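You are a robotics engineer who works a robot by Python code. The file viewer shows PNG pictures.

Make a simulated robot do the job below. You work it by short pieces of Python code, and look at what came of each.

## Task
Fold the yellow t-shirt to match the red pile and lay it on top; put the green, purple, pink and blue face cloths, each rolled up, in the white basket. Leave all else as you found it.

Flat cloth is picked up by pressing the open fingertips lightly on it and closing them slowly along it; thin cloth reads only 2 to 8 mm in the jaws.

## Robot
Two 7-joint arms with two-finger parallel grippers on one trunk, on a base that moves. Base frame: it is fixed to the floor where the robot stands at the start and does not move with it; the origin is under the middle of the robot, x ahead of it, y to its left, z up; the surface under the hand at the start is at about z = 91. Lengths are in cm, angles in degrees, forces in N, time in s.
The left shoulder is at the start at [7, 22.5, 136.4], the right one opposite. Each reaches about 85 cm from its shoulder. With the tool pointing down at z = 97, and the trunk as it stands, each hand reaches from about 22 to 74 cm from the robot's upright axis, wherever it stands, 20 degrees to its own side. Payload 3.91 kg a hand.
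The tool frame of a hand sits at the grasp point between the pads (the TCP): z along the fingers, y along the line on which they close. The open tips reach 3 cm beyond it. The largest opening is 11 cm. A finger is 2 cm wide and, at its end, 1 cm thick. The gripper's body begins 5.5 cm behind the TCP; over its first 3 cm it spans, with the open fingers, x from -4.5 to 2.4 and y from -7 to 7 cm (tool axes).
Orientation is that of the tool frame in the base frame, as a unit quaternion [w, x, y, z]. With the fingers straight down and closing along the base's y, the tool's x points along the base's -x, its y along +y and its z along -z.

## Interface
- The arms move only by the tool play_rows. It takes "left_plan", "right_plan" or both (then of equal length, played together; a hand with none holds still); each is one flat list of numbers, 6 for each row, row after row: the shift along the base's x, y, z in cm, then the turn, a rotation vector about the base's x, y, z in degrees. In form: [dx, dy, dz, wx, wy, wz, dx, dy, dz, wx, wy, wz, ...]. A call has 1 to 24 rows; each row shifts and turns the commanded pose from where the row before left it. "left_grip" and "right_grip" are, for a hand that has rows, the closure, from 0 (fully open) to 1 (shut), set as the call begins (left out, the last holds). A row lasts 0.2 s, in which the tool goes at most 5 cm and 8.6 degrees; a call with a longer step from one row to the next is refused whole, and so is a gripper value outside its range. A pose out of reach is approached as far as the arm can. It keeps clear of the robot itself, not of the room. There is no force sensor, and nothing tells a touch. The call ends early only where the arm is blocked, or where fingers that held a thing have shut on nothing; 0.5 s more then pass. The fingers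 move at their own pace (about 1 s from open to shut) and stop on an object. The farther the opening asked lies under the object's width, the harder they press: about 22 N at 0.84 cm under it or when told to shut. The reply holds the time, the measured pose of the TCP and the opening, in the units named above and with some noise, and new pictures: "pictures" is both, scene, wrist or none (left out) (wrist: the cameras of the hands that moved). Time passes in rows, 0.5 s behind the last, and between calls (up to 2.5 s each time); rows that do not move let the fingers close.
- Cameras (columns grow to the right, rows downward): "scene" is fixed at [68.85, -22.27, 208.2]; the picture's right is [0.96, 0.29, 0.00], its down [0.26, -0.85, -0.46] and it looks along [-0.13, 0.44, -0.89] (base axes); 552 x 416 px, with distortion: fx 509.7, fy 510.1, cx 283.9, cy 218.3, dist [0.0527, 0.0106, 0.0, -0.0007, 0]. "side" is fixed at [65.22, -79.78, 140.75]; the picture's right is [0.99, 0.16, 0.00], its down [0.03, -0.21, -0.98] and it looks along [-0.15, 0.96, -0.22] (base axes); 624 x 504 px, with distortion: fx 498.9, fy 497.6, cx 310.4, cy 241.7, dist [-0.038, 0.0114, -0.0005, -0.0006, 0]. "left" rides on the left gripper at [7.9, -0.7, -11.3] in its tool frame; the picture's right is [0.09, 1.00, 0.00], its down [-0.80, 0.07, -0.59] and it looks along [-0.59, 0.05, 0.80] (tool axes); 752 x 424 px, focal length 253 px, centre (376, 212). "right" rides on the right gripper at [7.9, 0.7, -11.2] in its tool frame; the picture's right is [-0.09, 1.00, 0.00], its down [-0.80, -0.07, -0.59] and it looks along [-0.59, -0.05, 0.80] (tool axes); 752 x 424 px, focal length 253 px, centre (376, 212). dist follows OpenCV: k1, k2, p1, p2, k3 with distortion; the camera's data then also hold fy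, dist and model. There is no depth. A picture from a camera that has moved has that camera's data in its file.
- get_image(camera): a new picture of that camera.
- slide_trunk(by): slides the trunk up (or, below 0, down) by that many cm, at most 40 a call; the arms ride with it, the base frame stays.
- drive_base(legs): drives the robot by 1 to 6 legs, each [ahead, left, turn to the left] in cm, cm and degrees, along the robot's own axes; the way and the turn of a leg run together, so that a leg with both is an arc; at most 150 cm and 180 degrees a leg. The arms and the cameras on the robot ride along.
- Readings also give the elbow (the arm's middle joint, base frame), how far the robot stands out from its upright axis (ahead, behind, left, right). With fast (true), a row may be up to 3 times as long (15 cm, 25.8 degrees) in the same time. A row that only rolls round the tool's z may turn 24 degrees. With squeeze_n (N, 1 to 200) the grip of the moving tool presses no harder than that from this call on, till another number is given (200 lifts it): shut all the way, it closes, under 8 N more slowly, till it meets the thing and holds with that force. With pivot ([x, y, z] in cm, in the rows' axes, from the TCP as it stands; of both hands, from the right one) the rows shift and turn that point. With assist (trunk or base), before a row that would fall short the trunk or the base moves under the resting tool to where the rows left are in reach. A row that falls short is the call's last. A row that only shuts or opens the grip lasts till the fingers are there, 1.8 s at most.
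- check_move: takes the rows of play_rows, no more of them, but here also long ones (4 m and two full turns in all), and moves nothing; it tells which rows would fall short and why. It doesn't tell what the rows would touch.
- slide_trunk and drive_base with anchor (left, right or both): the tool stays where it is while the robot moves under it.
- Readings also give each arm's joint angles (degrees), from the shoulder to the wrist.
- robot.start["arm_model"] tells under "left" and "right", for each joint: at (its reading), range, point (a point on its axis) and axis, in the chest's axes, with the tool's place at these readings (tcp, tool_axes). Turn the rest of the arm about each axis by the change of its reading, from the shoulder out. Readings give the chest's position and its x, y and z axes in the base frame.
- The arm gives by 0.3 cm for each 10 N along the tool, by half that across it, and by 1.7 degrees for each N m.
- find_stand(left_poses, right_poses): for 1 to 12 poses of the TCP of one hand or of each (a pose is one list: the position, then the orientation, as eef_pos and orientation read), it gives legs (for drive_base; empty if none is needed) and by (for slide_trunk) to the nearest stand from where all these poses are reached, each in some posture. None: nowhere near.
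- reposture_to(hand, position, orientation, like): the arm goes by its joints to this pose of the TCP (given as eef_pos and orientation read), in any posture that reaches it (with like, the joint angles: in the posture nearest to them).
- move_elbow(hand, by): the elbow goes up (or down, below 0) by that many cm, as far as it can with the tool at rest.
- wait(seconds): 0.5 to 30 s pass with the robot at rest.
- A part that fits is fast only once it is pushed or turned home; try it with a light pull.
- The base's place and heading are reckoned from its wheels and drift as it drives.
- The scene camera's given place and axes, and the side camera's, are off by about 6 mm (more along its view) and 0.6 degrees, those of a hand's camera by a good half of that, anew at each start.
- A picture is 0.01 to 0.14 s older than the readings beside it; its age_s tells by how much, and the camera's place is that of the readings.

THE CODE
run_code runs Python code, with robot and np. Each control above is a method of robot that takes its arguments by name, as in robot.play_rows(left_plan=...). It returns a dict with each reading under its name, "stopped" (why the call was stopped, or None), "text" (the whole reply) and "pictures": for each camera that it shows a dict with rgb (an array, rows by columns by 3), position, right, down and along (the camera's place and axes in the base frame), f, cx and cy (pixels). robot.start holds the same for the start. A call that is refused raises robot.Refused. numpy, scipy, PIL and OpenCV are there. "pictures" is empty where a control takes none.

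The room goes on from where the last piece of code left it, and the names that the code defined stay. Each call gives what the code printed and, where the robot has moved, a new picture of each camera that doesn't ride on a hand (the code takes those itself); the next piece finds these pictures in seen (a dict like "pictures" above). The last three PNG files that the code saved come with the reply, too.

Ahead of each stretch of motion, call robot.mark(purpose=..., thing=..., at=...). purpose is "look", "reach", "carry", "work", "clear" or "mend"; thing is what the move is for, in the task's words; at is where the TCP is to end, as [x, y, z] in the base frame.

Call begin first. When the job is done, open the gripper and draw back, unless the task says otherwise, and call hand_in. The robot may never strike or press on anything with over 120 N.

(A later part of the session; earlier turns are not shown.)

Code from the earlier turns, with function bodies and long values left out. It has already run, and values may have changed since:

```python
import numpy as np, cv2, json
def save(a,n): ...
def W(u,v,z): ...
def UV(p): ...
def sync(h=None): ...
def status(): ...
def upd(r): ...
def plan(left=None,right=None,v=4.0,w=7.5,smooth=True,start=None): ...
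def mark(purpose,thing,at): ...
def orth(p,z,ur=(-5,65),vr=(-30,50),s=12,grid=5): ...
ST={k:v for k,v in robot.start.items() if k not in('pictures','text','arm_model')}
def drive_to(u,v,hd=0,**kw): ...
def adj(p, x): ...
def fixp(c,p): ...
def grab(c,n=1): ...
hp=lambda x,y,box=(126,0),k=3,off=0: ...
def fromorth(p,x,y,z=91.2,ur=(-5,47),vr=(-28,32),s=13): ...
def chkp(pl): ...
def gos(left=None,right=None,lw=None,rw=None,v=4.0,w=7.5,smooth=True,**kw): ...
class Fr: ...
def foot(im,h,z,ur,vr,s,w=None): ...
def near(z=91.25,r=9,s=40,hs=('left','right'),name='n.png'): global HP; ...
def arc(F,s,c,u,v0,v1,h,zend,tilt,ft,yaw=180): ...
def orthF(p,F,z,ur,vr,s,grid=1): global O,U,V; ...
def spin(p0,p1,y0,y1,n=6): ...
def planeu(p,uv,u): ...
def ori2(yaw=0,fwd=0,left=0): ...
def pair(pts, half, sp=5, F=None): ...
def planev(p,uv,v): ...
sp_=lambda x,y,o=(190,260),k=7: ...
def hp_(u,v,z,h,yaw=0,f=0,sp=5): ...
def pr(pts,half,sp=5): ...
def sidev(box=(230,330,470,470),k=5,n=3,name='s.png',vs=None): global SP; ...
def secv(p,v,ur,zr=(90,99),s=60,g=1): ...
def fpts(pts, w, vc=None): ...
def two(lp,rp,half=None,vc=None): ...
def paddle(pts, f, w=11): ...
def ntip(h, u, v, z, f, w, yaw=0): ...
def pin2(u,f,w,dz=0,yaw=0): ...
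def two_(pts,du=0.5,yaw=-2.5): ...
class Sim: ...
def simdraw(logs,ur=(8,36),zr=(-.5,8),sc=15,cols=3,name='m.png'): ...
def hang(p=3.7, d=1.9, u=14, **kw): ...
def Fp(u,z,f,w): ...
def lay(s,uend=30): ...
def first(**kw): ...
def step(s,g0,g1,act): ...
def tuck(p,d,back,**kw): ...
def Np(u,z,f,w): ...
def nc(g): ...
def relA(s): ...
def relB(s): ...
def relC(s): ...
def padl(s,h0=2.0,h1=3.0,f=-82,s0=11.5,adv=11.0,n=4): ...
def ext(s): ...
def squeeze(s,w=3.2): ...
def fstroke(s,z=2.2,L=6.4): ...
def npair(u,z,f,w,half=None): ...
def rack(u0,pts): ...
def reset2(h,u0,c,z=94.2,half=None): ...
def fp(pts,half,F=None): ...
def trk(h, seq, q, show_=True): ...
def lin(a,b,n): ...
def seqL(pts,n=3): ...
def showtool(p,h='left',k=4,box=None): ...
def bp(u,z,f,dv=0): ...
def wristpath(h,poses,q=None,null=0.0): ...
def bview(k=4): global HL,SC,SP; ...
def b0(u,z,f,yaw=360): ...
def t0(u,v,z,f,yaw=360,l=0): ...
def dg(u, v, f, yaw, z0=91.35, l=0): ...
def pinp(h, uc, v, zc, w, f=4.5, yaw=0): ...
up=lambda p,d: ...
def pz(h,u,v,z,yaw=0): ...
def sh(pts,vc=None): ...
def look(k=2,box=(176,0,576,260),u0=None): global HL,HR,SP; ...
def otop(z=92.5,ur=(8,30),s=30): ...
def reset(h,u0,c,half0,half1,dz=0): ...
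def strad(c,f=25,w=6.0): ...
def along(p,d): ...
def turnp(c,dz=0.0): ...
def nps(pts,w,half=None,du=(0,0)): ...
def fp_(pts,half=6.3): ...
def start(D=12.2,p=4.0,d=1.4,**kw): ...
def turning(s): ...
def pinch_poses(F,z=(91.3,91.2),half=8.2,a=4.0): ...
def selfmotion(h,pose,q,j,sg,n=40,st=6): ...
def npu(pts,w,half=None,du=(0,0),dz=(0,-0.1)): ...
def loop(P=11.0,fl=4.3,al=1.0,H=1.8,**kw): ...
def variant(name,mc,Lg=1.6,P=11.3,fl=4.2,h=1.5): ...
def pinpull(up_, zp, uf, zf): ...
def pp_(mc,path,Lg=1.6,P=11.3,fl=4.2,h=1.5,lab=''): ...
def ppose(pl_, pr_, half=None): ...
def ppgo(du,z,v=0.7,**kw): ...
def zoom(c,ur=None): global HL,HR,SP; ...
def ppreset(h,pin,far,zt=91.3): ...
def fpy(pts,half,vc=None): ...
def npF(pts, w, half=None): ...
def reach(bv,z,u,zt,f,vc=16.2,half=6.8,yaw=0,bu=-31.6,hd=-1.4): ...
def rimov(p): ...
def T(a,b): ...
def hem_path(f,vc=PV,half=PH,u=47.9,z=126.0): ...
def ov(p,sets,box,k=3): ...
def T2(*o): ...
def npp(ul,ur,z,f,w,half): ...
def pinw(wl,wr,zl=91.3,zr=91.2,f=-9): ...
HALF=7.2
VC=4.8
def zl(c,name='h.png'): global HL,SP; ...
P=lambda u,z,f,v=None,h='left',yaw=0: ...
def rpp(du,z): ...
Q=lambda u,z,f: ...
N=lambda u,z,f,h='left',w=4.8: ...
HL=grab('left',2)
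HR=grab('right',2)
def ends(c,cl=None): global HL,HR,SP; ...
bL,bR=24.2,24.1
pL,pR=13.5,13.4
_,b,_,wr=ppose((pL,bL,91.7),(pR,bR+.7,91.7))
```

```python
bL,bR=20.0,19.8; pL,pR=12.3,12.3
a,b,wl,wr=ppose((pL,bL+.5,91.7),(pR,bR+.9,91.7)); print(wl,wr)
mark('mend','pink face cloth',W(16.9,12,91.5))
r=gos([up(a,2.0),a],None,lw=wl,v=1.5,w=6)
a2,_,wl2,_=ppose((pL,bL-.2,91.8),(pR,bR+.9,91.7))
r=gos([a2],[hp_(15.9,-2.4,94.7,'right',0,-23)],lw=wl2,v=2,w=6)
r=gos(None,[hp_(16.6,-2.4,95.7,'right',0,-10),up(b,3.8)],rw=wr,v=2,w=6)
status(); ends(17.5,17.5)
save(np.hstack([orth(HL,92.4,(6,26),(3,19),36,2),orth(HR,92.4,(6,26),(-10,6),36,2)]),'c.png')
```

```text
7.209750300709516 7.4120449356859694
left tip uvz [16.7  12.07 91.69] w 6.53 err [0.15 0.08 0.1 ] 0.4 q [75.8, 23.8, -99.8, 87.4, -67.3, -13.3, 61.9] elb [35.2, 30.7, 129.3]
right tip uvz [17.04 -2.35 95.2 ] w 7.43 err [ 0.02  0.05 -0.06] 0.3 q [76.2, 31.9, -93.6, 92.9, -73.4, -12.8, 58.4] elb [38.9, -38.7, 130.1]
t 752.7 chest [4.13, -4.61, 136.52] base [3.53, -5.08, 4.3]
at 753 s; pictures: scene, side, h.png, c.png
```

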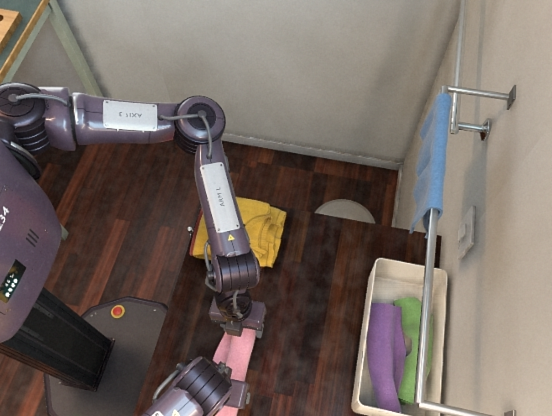

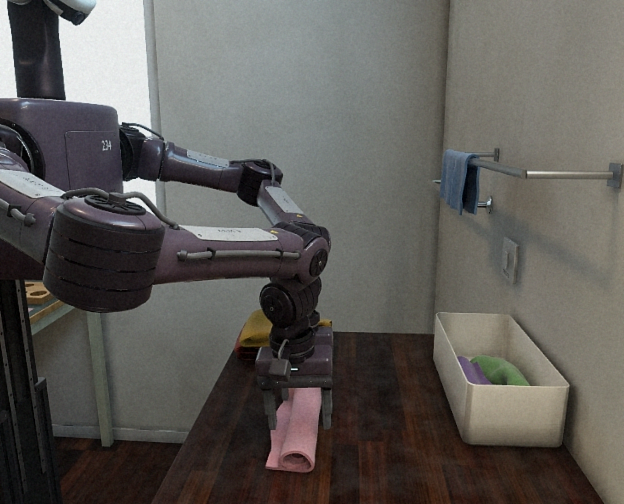

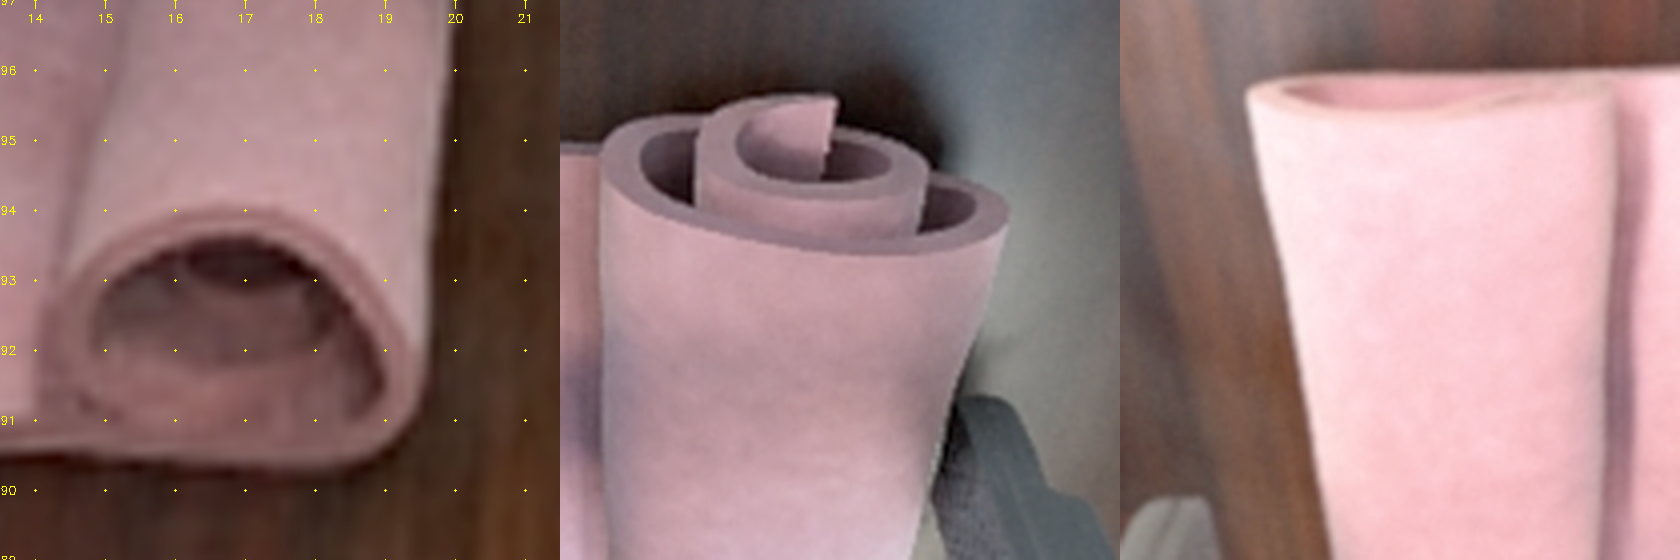

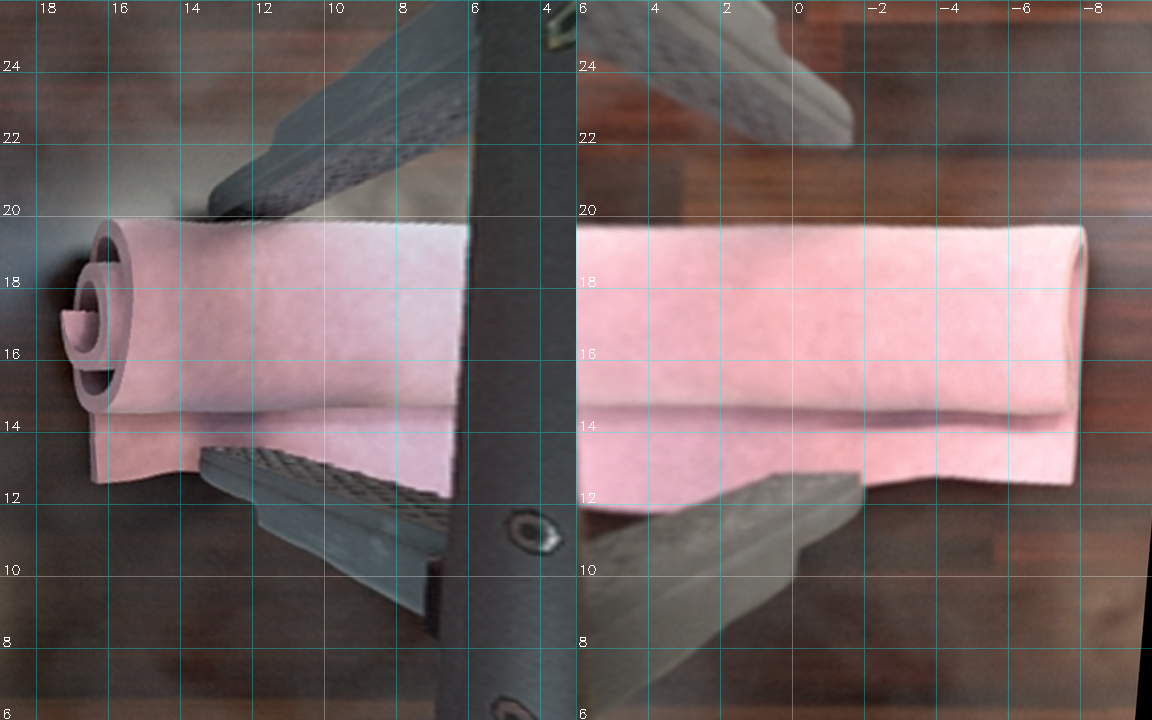

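```python
def ftip(h,u,v,z,f,w):
    a=np.radians(-f); return hp_(u-np.cos(a)*w/2,v,z-np.sin(a)*w/2,h,0,f)
def fpair(pts,w,half=None,du=(0,0)):
    half=HALF if half is None else half
    return [ftip('left',u+du[0],VC+half,z,f,w) for u,z,f in pts],[ftip('right',u+du[1],VC-half,z-.05,f,w) for u,z,f in pts]
bL,bR=19.85,19.7
mark('mend','pink face cloth',W(12,VC,93.5))
_,b,_,wr=ppose((pL,bL,91.7),(pR,bR+.5,91.7))
r=gos(None,[b],rw=wr,v=1.5)
ppgo(-1.5,92.1)
print(pinpull(pL,91.3,bL-1.5,92.1))
L_,R_=fpair([(17.2,92.6,-9),(16.0,93.1,-7),(14.8,93.6,-4)],5.1,du=(.05,-.05))
r=gos(L_,R_,v=0.8,w=5)
status(); ends(14.5)
```

```text
(np.float64(15.820685215622282), np.float64(91.76554515247898), np.float64(-7.532601400947336), np.float64(5.102663352995969))
left tip uvz [12.43 12.08 93.39] w 5.13 err [ 0.13  0.09 -0.03] 0.4 q [77.0, 27.0, -100.1, 98.9, -69.7, -16.0, 69.7] elb [34.7, 32.2, 129.9]
right tip uvz [12.23 -2.37 93.26] w 4.93 err [ 0.02  0.04 -0.11] 0.3 q [73.2, 35.3, -95.7, 102.5, -71.2, -18.5, 63.6] elb [37.8, -40.3, 128.9]
t 756.8 chest [4.12, -4.61, 136.46] base [3.53, -5.08, 4.3]
at 757 s; pictures: scene, side, h.png
```

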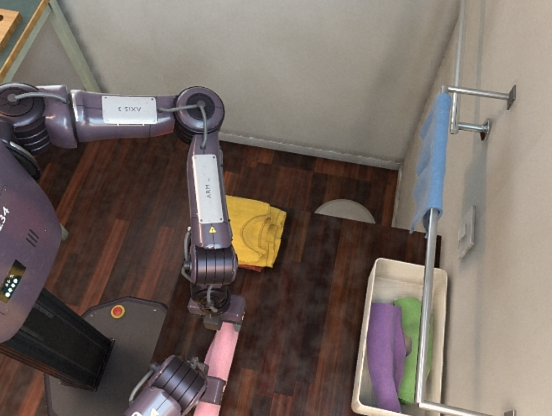

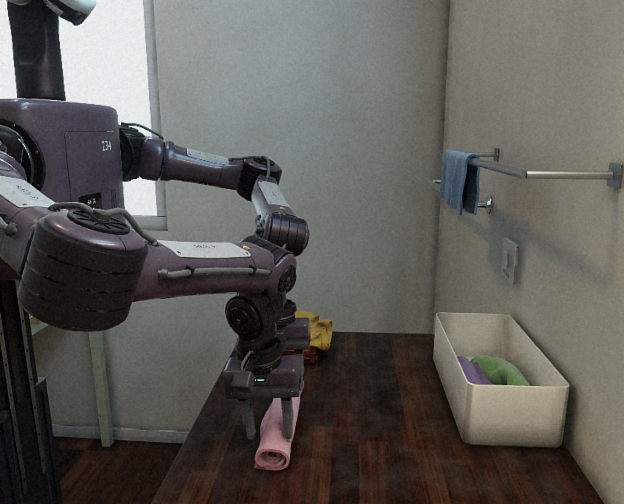

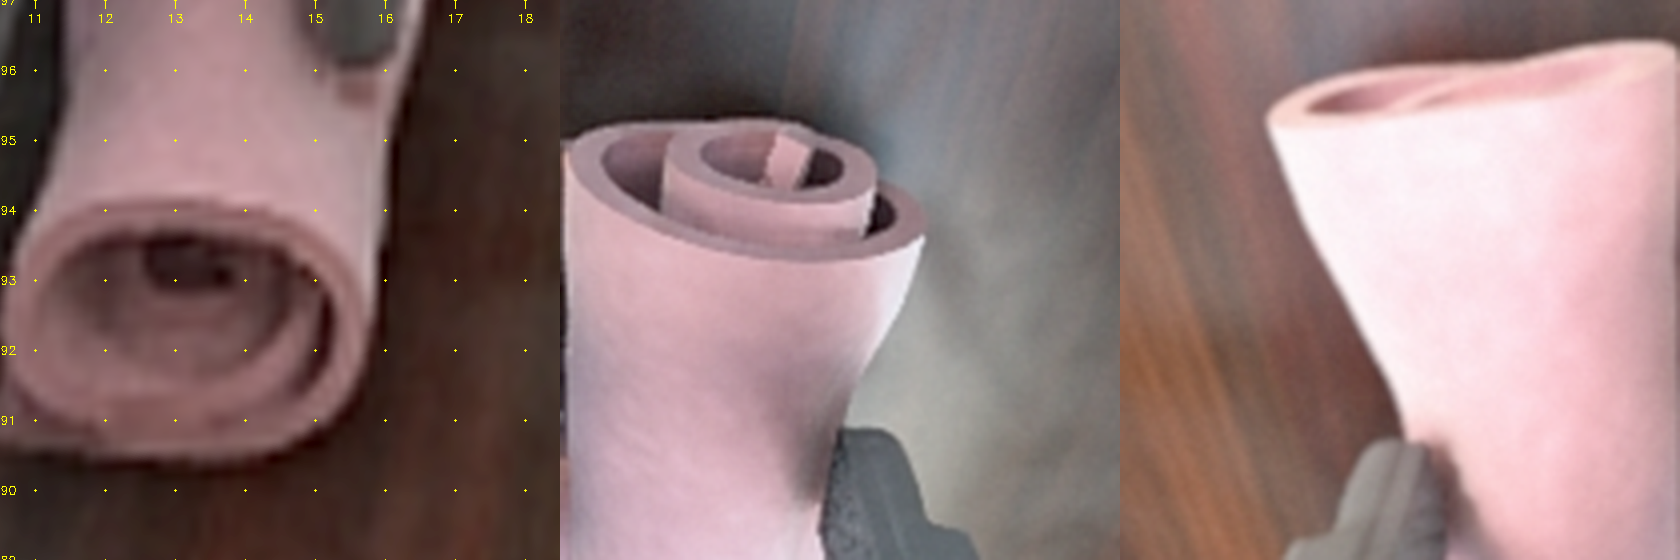

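```python
L_,R_=fpair([(13.5,93.75,-2),(12.0,93.8,0),(10.4,93.8,2)],5.1,du=(.05,-.05))
r=gos(L_,R_,v=0.8,w=5)
status(); ends(11)
```

```text
left tip uvz [ 8.06 12.08 93.89] w 5.15 err [0.14 0.11 0.  ] 0.4 q [76.0, 28.4, -98.8, 103.7, -72.9, -12.5, 73.8] elb [34.2, 32.8, 129.5]
right tip uvz [ 7.81 -2.39 93.78] w 4.93 err [-0.    0.01 -0.06] 0.2 q [75.7, 36.3, -98.8, 107.5, -72.6, -12.9, 68.9] elb [37.9, -40.8, 129.8]
t 758.6 chest [4.08, -4.6, 136.4] base [3.53, -5.08, 4.3]
at 759 s; pictures: scene, side, h.png
```

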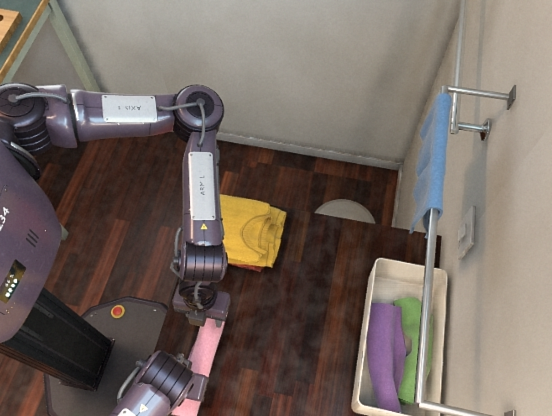

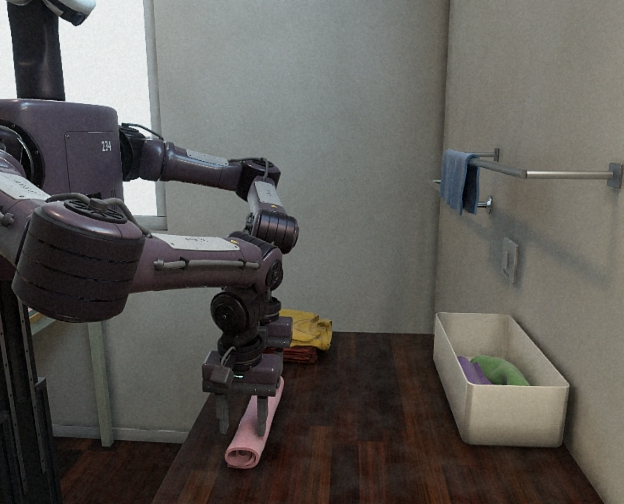

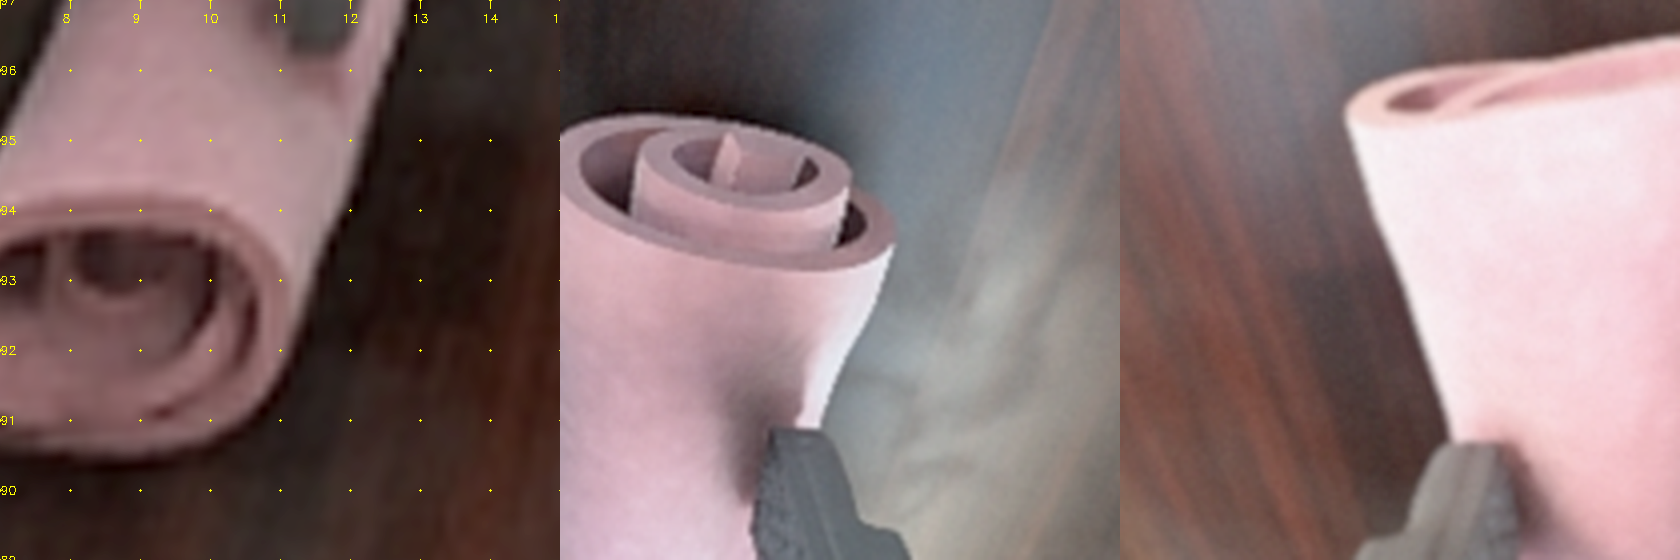

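```python
ends(8.6,9)
save(np.hstack([orth(HL,92.4,(0,18),(3,19),36,2),orth(HR,92.4,(0,18),(-10,6),36,2)]),'c.png')
```

```text
at 759 s; pictures: h.png, c.png
```

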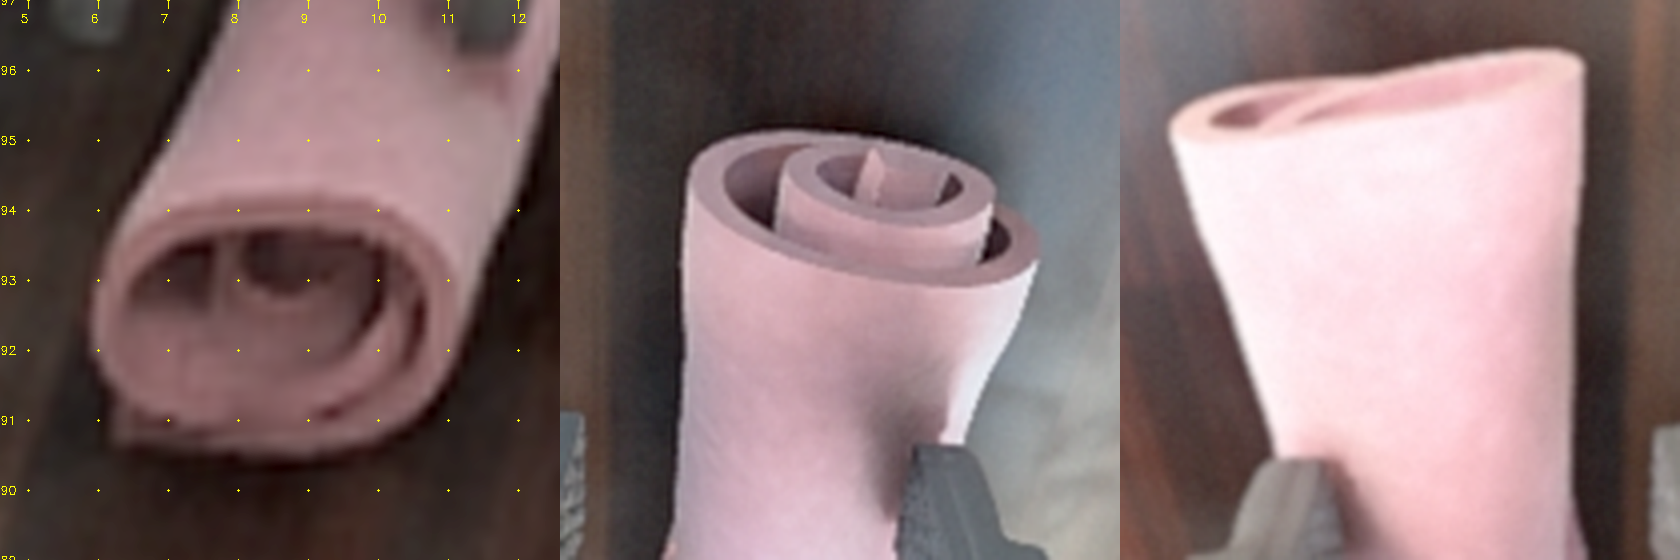

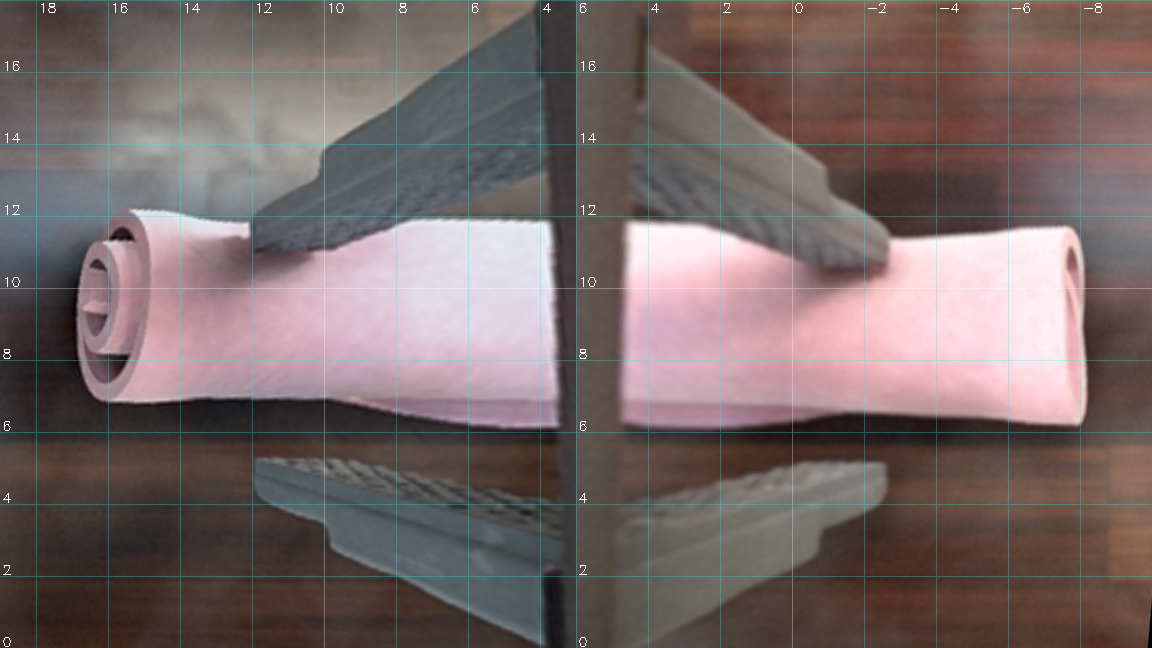

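```python
HALF=6.9; vl=VC+HALF; vr=VC-HALF
cL,cR=9.35,8.95
def both(pts,du=(0,0)): return [P(u+du[0],z,f) for u,z,f in pts],[Q(u+du[1],z-.05,f) for u,z,f in pts]
s0=strad(0,25,6.4)
L_,R_=both([(-.35,94.1,8),(.1,93.6,17),s0],(cL,cR))
mark('mend','pink face cloth',W(9.2,VC,93))
r=gos(L_,R_,lw=6.4,rw=6.4,v=1,w=6)
status(); ends(9,9.4)
save(np.hstack([orth(HL,92.7,(0,18),(3,19),36,2),orth(HR,92.7,(0,18),(-10,6),36,2)]),'c.png')
```

```text
left tip uvz [ 9.55 11.75 93.1 ] w 6.43 err [0.21 0.08 0.13] 0.4 q [84.6, 14.3, -113.5, 76.5, -71.0, 25.0, 63.3] elb [37.6, 26.2, 132.8]
right tip uvz [ 9.03 -2.07 92.98] w 6.43 err [0.08 0.05 0.06] 0.4 q [85.0, 21.0, -113.9, 81.2, -72.0, 22.9, 60.1] elb [41.3, -33.4, 133.1]
t 760.2 chest [4.13, -4.57, 136.39] base [3.53, -5.08, 4.3]
at 760 s; pictures: scene, side, h.png, c.png
```

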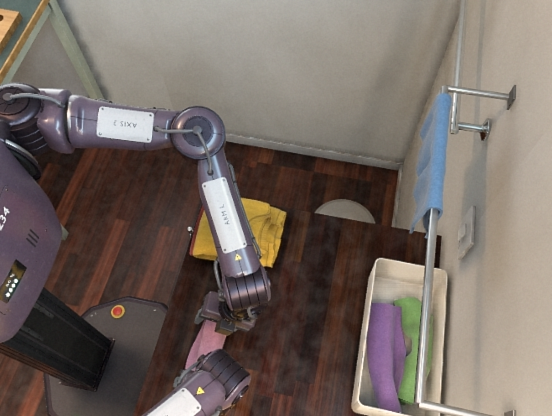

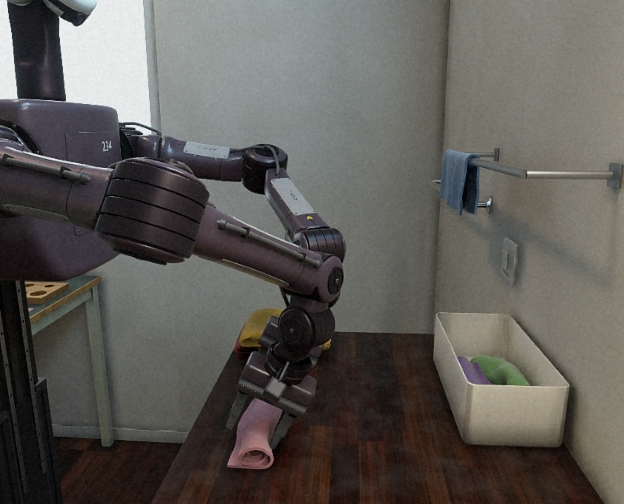

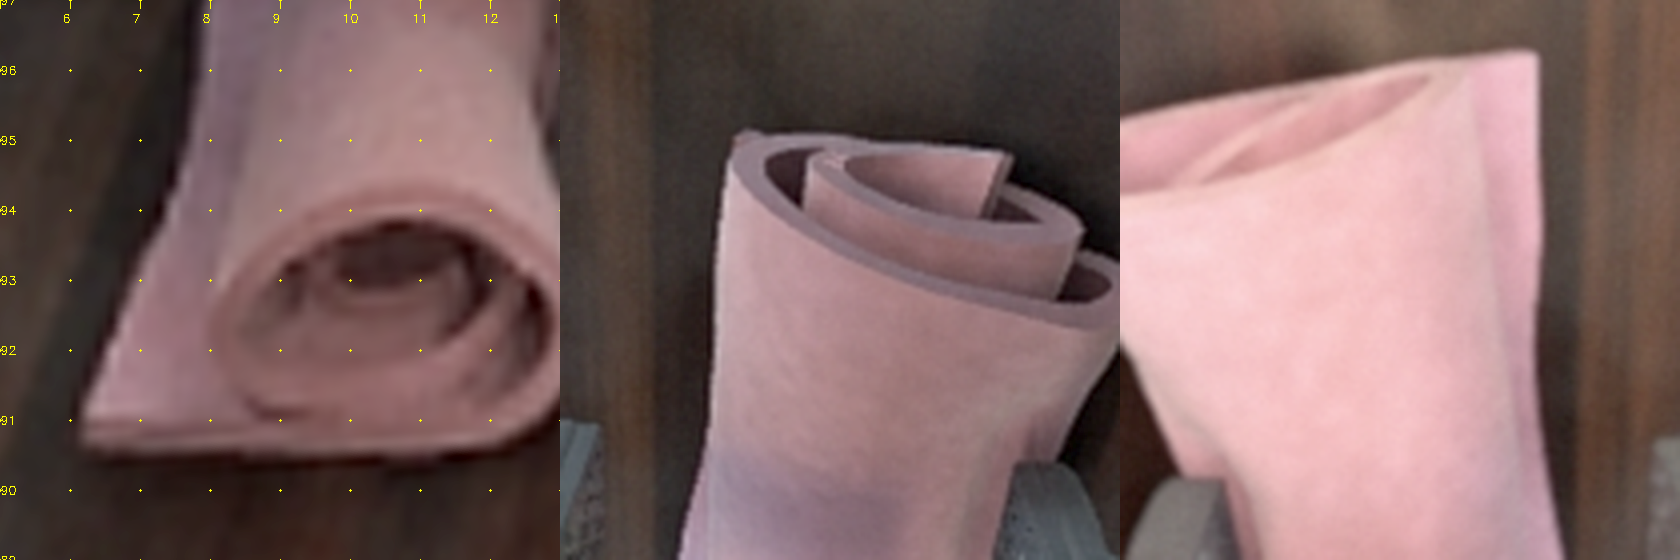

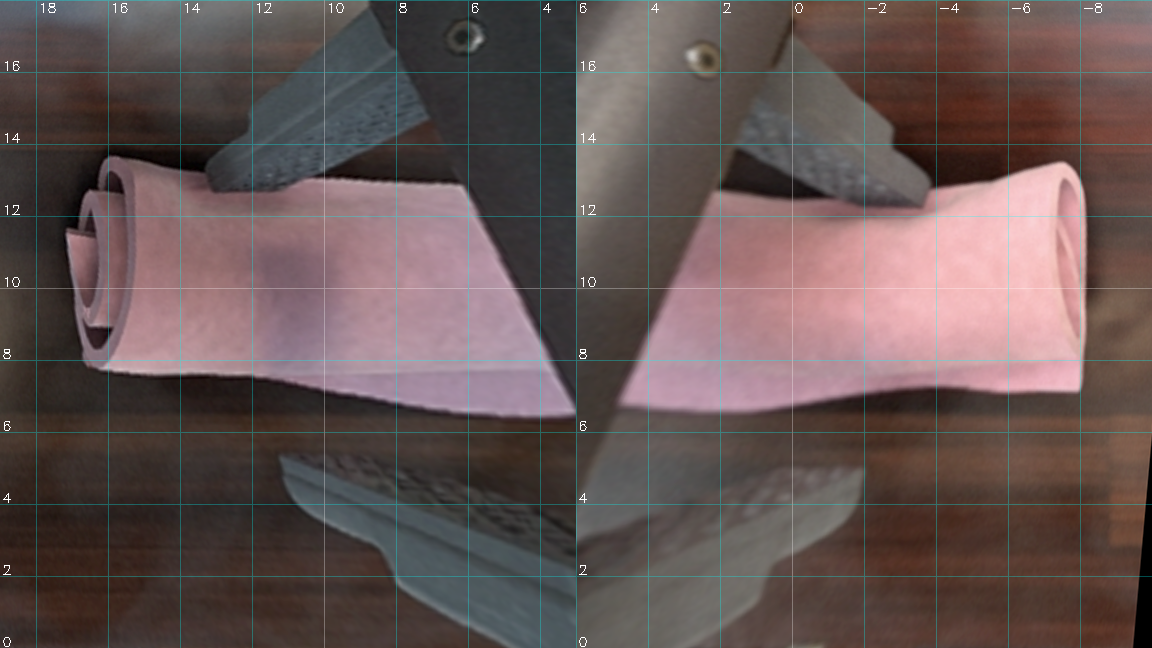

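```python
mark('mend','pink face cloth',W(15.5,VC,93.3))
L_,R_=both([(0,92.15,24)],(9.6,9.3))
r=gos(L_,R_,lw=2.0,rw=2.0,v=.25)
ends(9.6,9.8)
status()
L_,R_=both([(10.8,92.65,0),(12.6,93.0,-25),(14.4,93.25,-45),(15.6,93.33,-59)])
pl=plan(L_,R_,1,5.5); print(chkp(pl))
```

```text
left tip uvz [ 9.76 11.73 92.22] w 2.05 err [0.17 0.05 0.06] 0.4 q [83.8, 13.7, -113.9, 75.5, -70.4, 24.0, 63.1] elb [37.6, 25.9, 132.4]
right tip uvz [ 9.34 -2.06 92.07] w 1.93 err [ 0.04  0.04 -0.03] 0.4 q [84.1, 20.7, -114.2, 80.1, -70.9, 22.1, 59.4] elb [41.3, -33.3, 132.6]
t 761.6 chest [4.12, -4.59, 136.39] base [3.53, -5.08, 4.3]
True
at 762 s; pictures: scene, side, h.png
```

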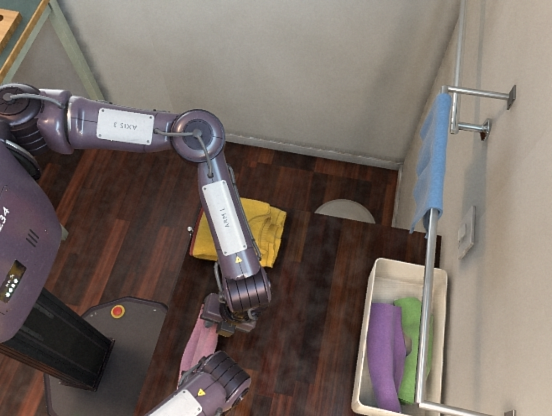

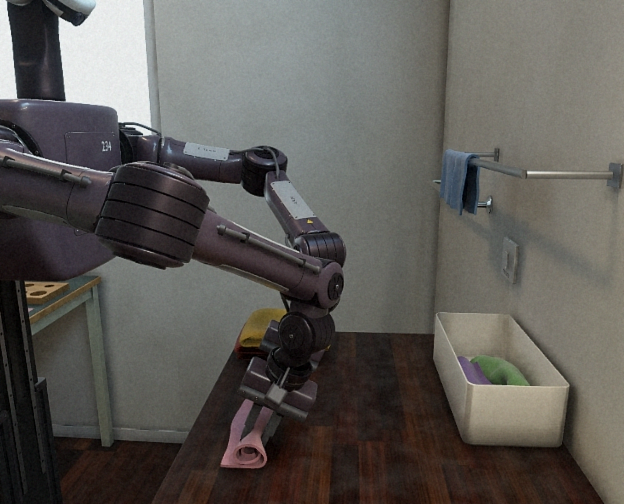

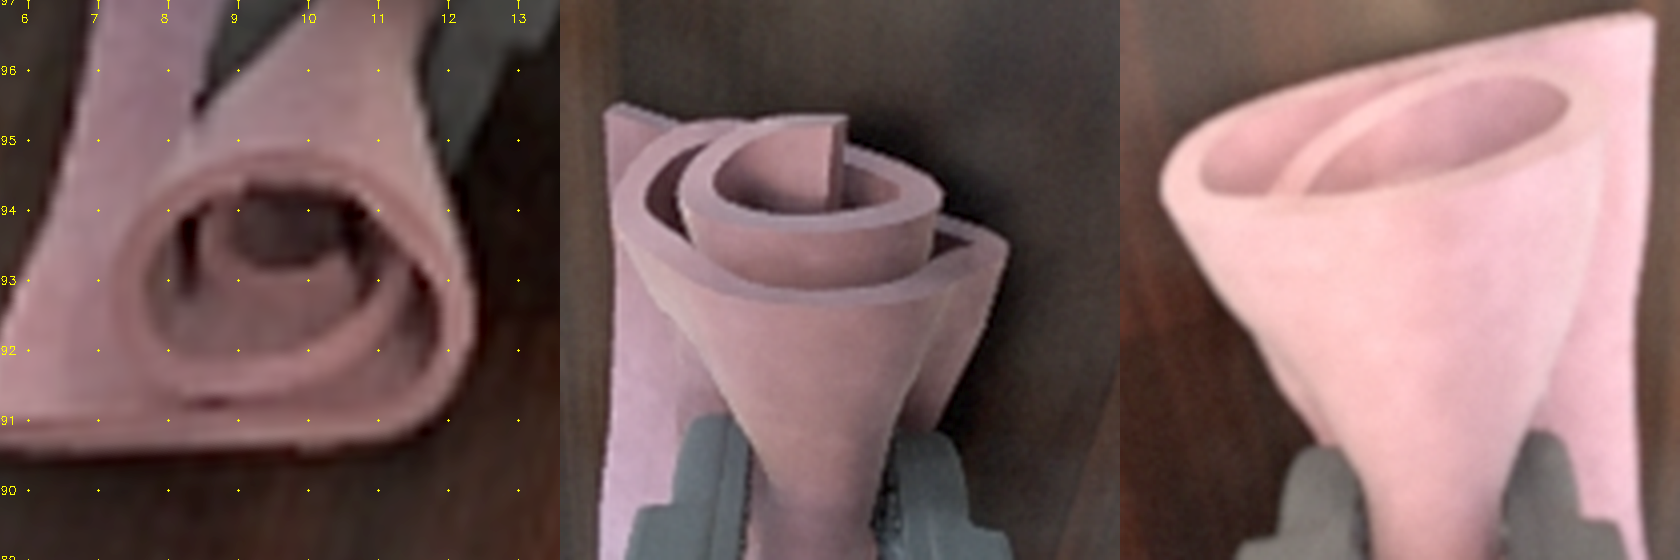

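```python
mark('clear','pink face cloth',W(10.7,VC,93))
L_,R_=both([(0,92.45,23)],(9.75,9.35))
r=gos(L_,R_,lw=4.0,rw=4.0,v=.3)
s0=strad(0,20,6.4)
L_,R_=both([s0],(10.7,10.2))
r=gos(L_,R_,lw=6.4,rw=6.4,v=.3)
status(); ends(10,10.5)
save(np.hstack([orth(HL,92.7,(0,18),(3,19),36,2),orth(HR,92.7,(0,18),(-10,6),36,2)]),'c.png')
```

```text
left tip uvz [10.69 11.71 92.74] w 6.41 err [0.12 0.04 0.11] 0.4 q [84.9, 15.6, -113.0, 79.1, -68.9, 19.8, 64.9] elb [37.4, 26.9, 133.0]
right tip uvz [10.11 -2.06 92.63] w 6.35 err [0.03 0.05 0.05] 0.4 q [85.2, 22.6, -113.4, 84.0, -69.6, 17.8, 61.4] elb [41.1, -34.2, 133.2]
t 763.9 chest [4.03, -4.59, 136.38] base [3.53, -5.08, 4.3]
at 764 s; pictures: scene, side, h.png, c.png
```

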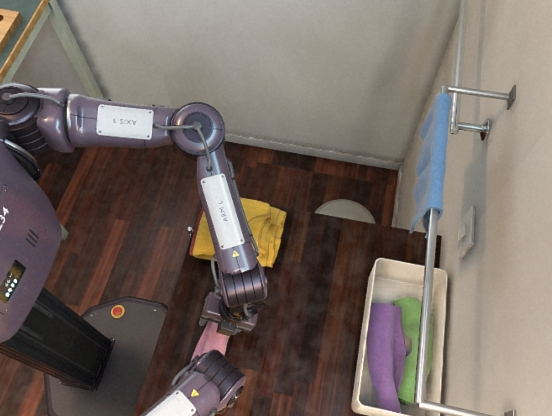

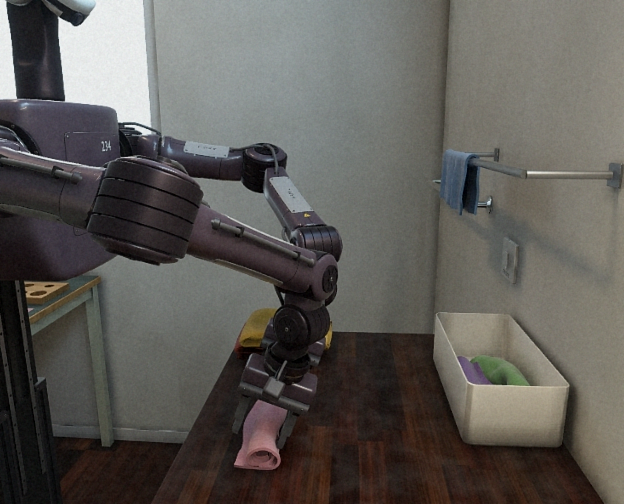

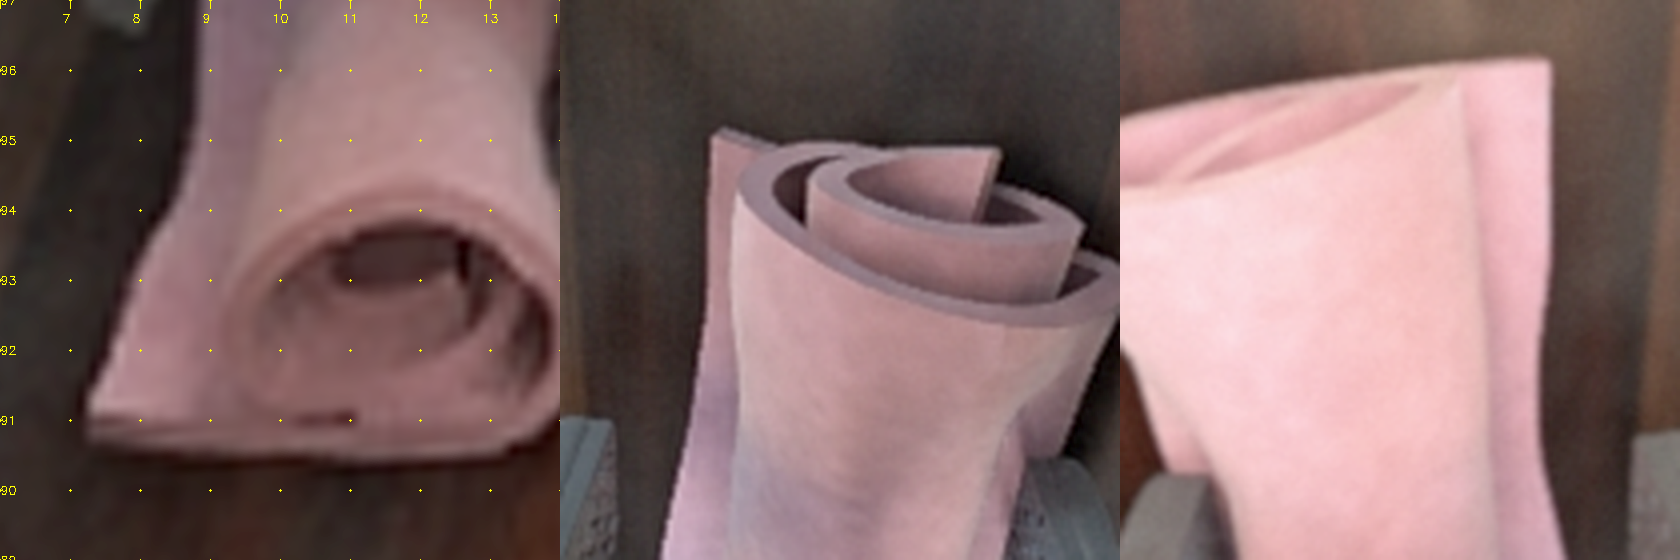

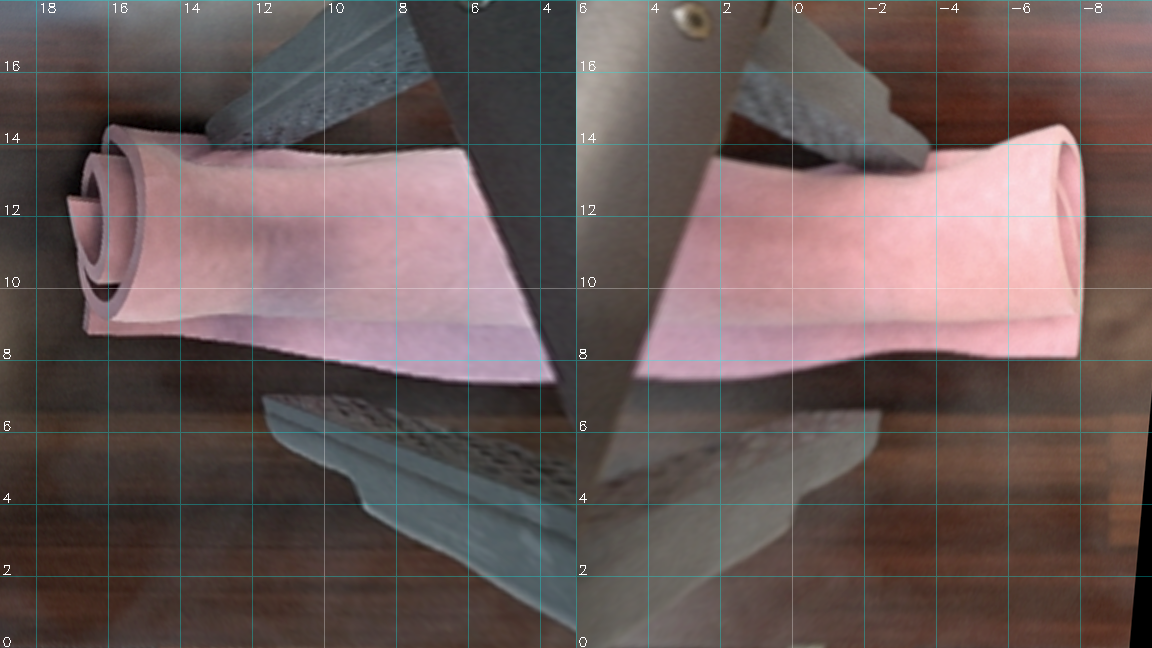

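```python
L_,R_=both([(.3,92.9,13),(1.2,93.0,7)],(10.7,10.3))
r=gos(L_,R_,lw=7.2,rw=7.2,v=.3,w=3)
status(); ends(12,12)
save(np.hstack([orth(HL,92.7,(2,20),(3,19),36,2),orth(HR,92.7,(2,20),(-10,6),36,2)]),'c.png')
```

```text
left tip uvz [12.   11.71 93.06] w 7.2 err [0.11 0.03 0.05] 0.3 q [86.5, 20.8, -112.1, 91.2, -64.0, 4.4, 70.9] elb [36.6, 29.4, 133.9]
right tip uvz [11.53 -2.05 92.84] w 7.24 err [ 0.04  0.05 -0.12] 0.2 q [86.5, 28.1, -112.6, 95.3, -64.3, 3.0, 66.8] elb [40.3, -36.9, 133.9]
t 765.5 chest [4.16, -4.61, 136.38] base [3.53, -5.08, 4.3]
at 765 s; pictures: scene, side, h.png, c.png
```

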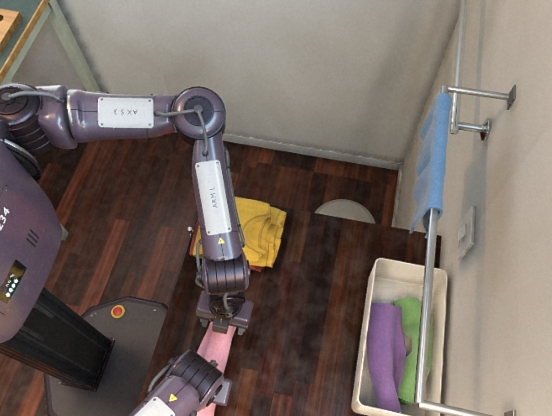

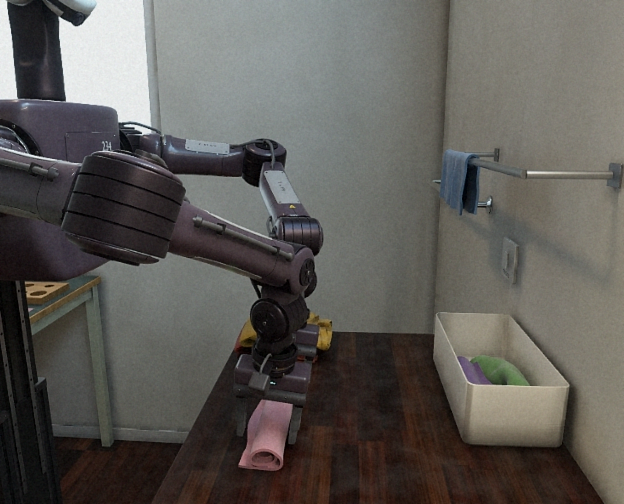

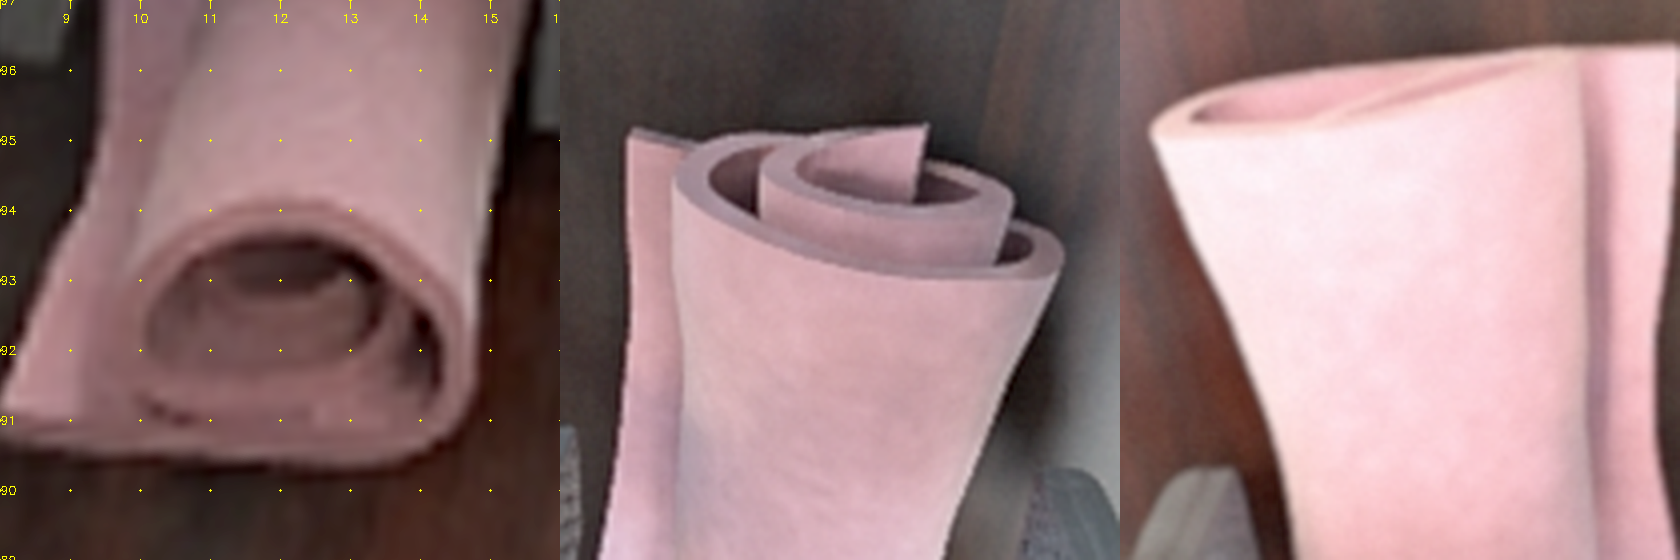

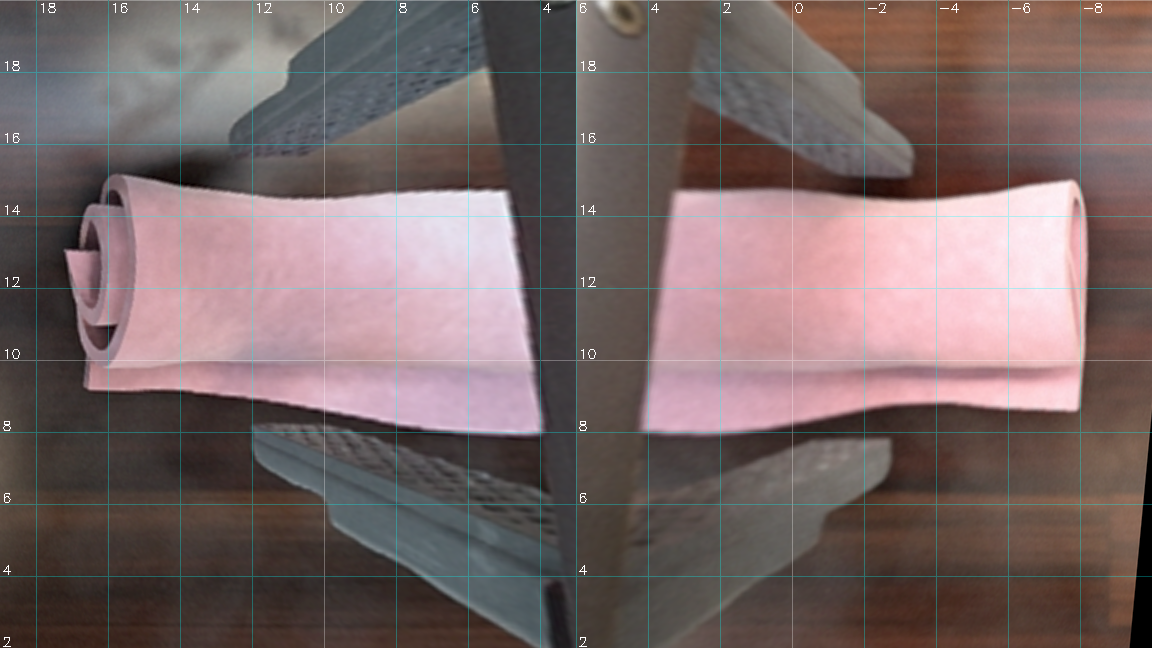

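```python
SC0=grab('scene',4); SP0=grab('side',4)
mark('reach','white basket',W(43.4,16.2,99))
L_,R_=pair([(12.6,VC,97.5,5),(18,VC+.3,105,-5),(28,VC+1,112.5,-15),(37,VC+1.7,116,-21)],6.8)
r=gos(L_,R_,lw=7.2,rw=7.2,v=3.5,w=6)
r=drive_to(-31.6,14.5,0)
r=upd(robot.slide_trunk(by=-10.5)); sync()
status(); print(np.round(UV([*ST['robot x, y, heading'][:2],0]),2))
bview()
```

```text
leg [-0.47, 7.82, 0.2]
left tip uvz [ 36.71  21.54 105.64] w 7.2 err [0. 0. 0.] 0.0 q [108.3, 13.8, -109.0, 64.3, -66.9, 8.9, 52.8] elb [35.6, 33.8, 134.6]
right tip uvz [ 36.66   7.91 105.58] w 7.24 err [0. 0. 0.] 0.0 q [108.0, 14.8, -108.4, 65.0, -67.4, 8.1, 51.4] elb [39.8, -22.2, 134.5]
t 772.0 chest [3.14, 3.46, 125.96] base [2.34, 3.46, 4.4]
[-31.66  15.29   0.  ]
at 772 s; pictures: scene, side, a.png, h.png
```

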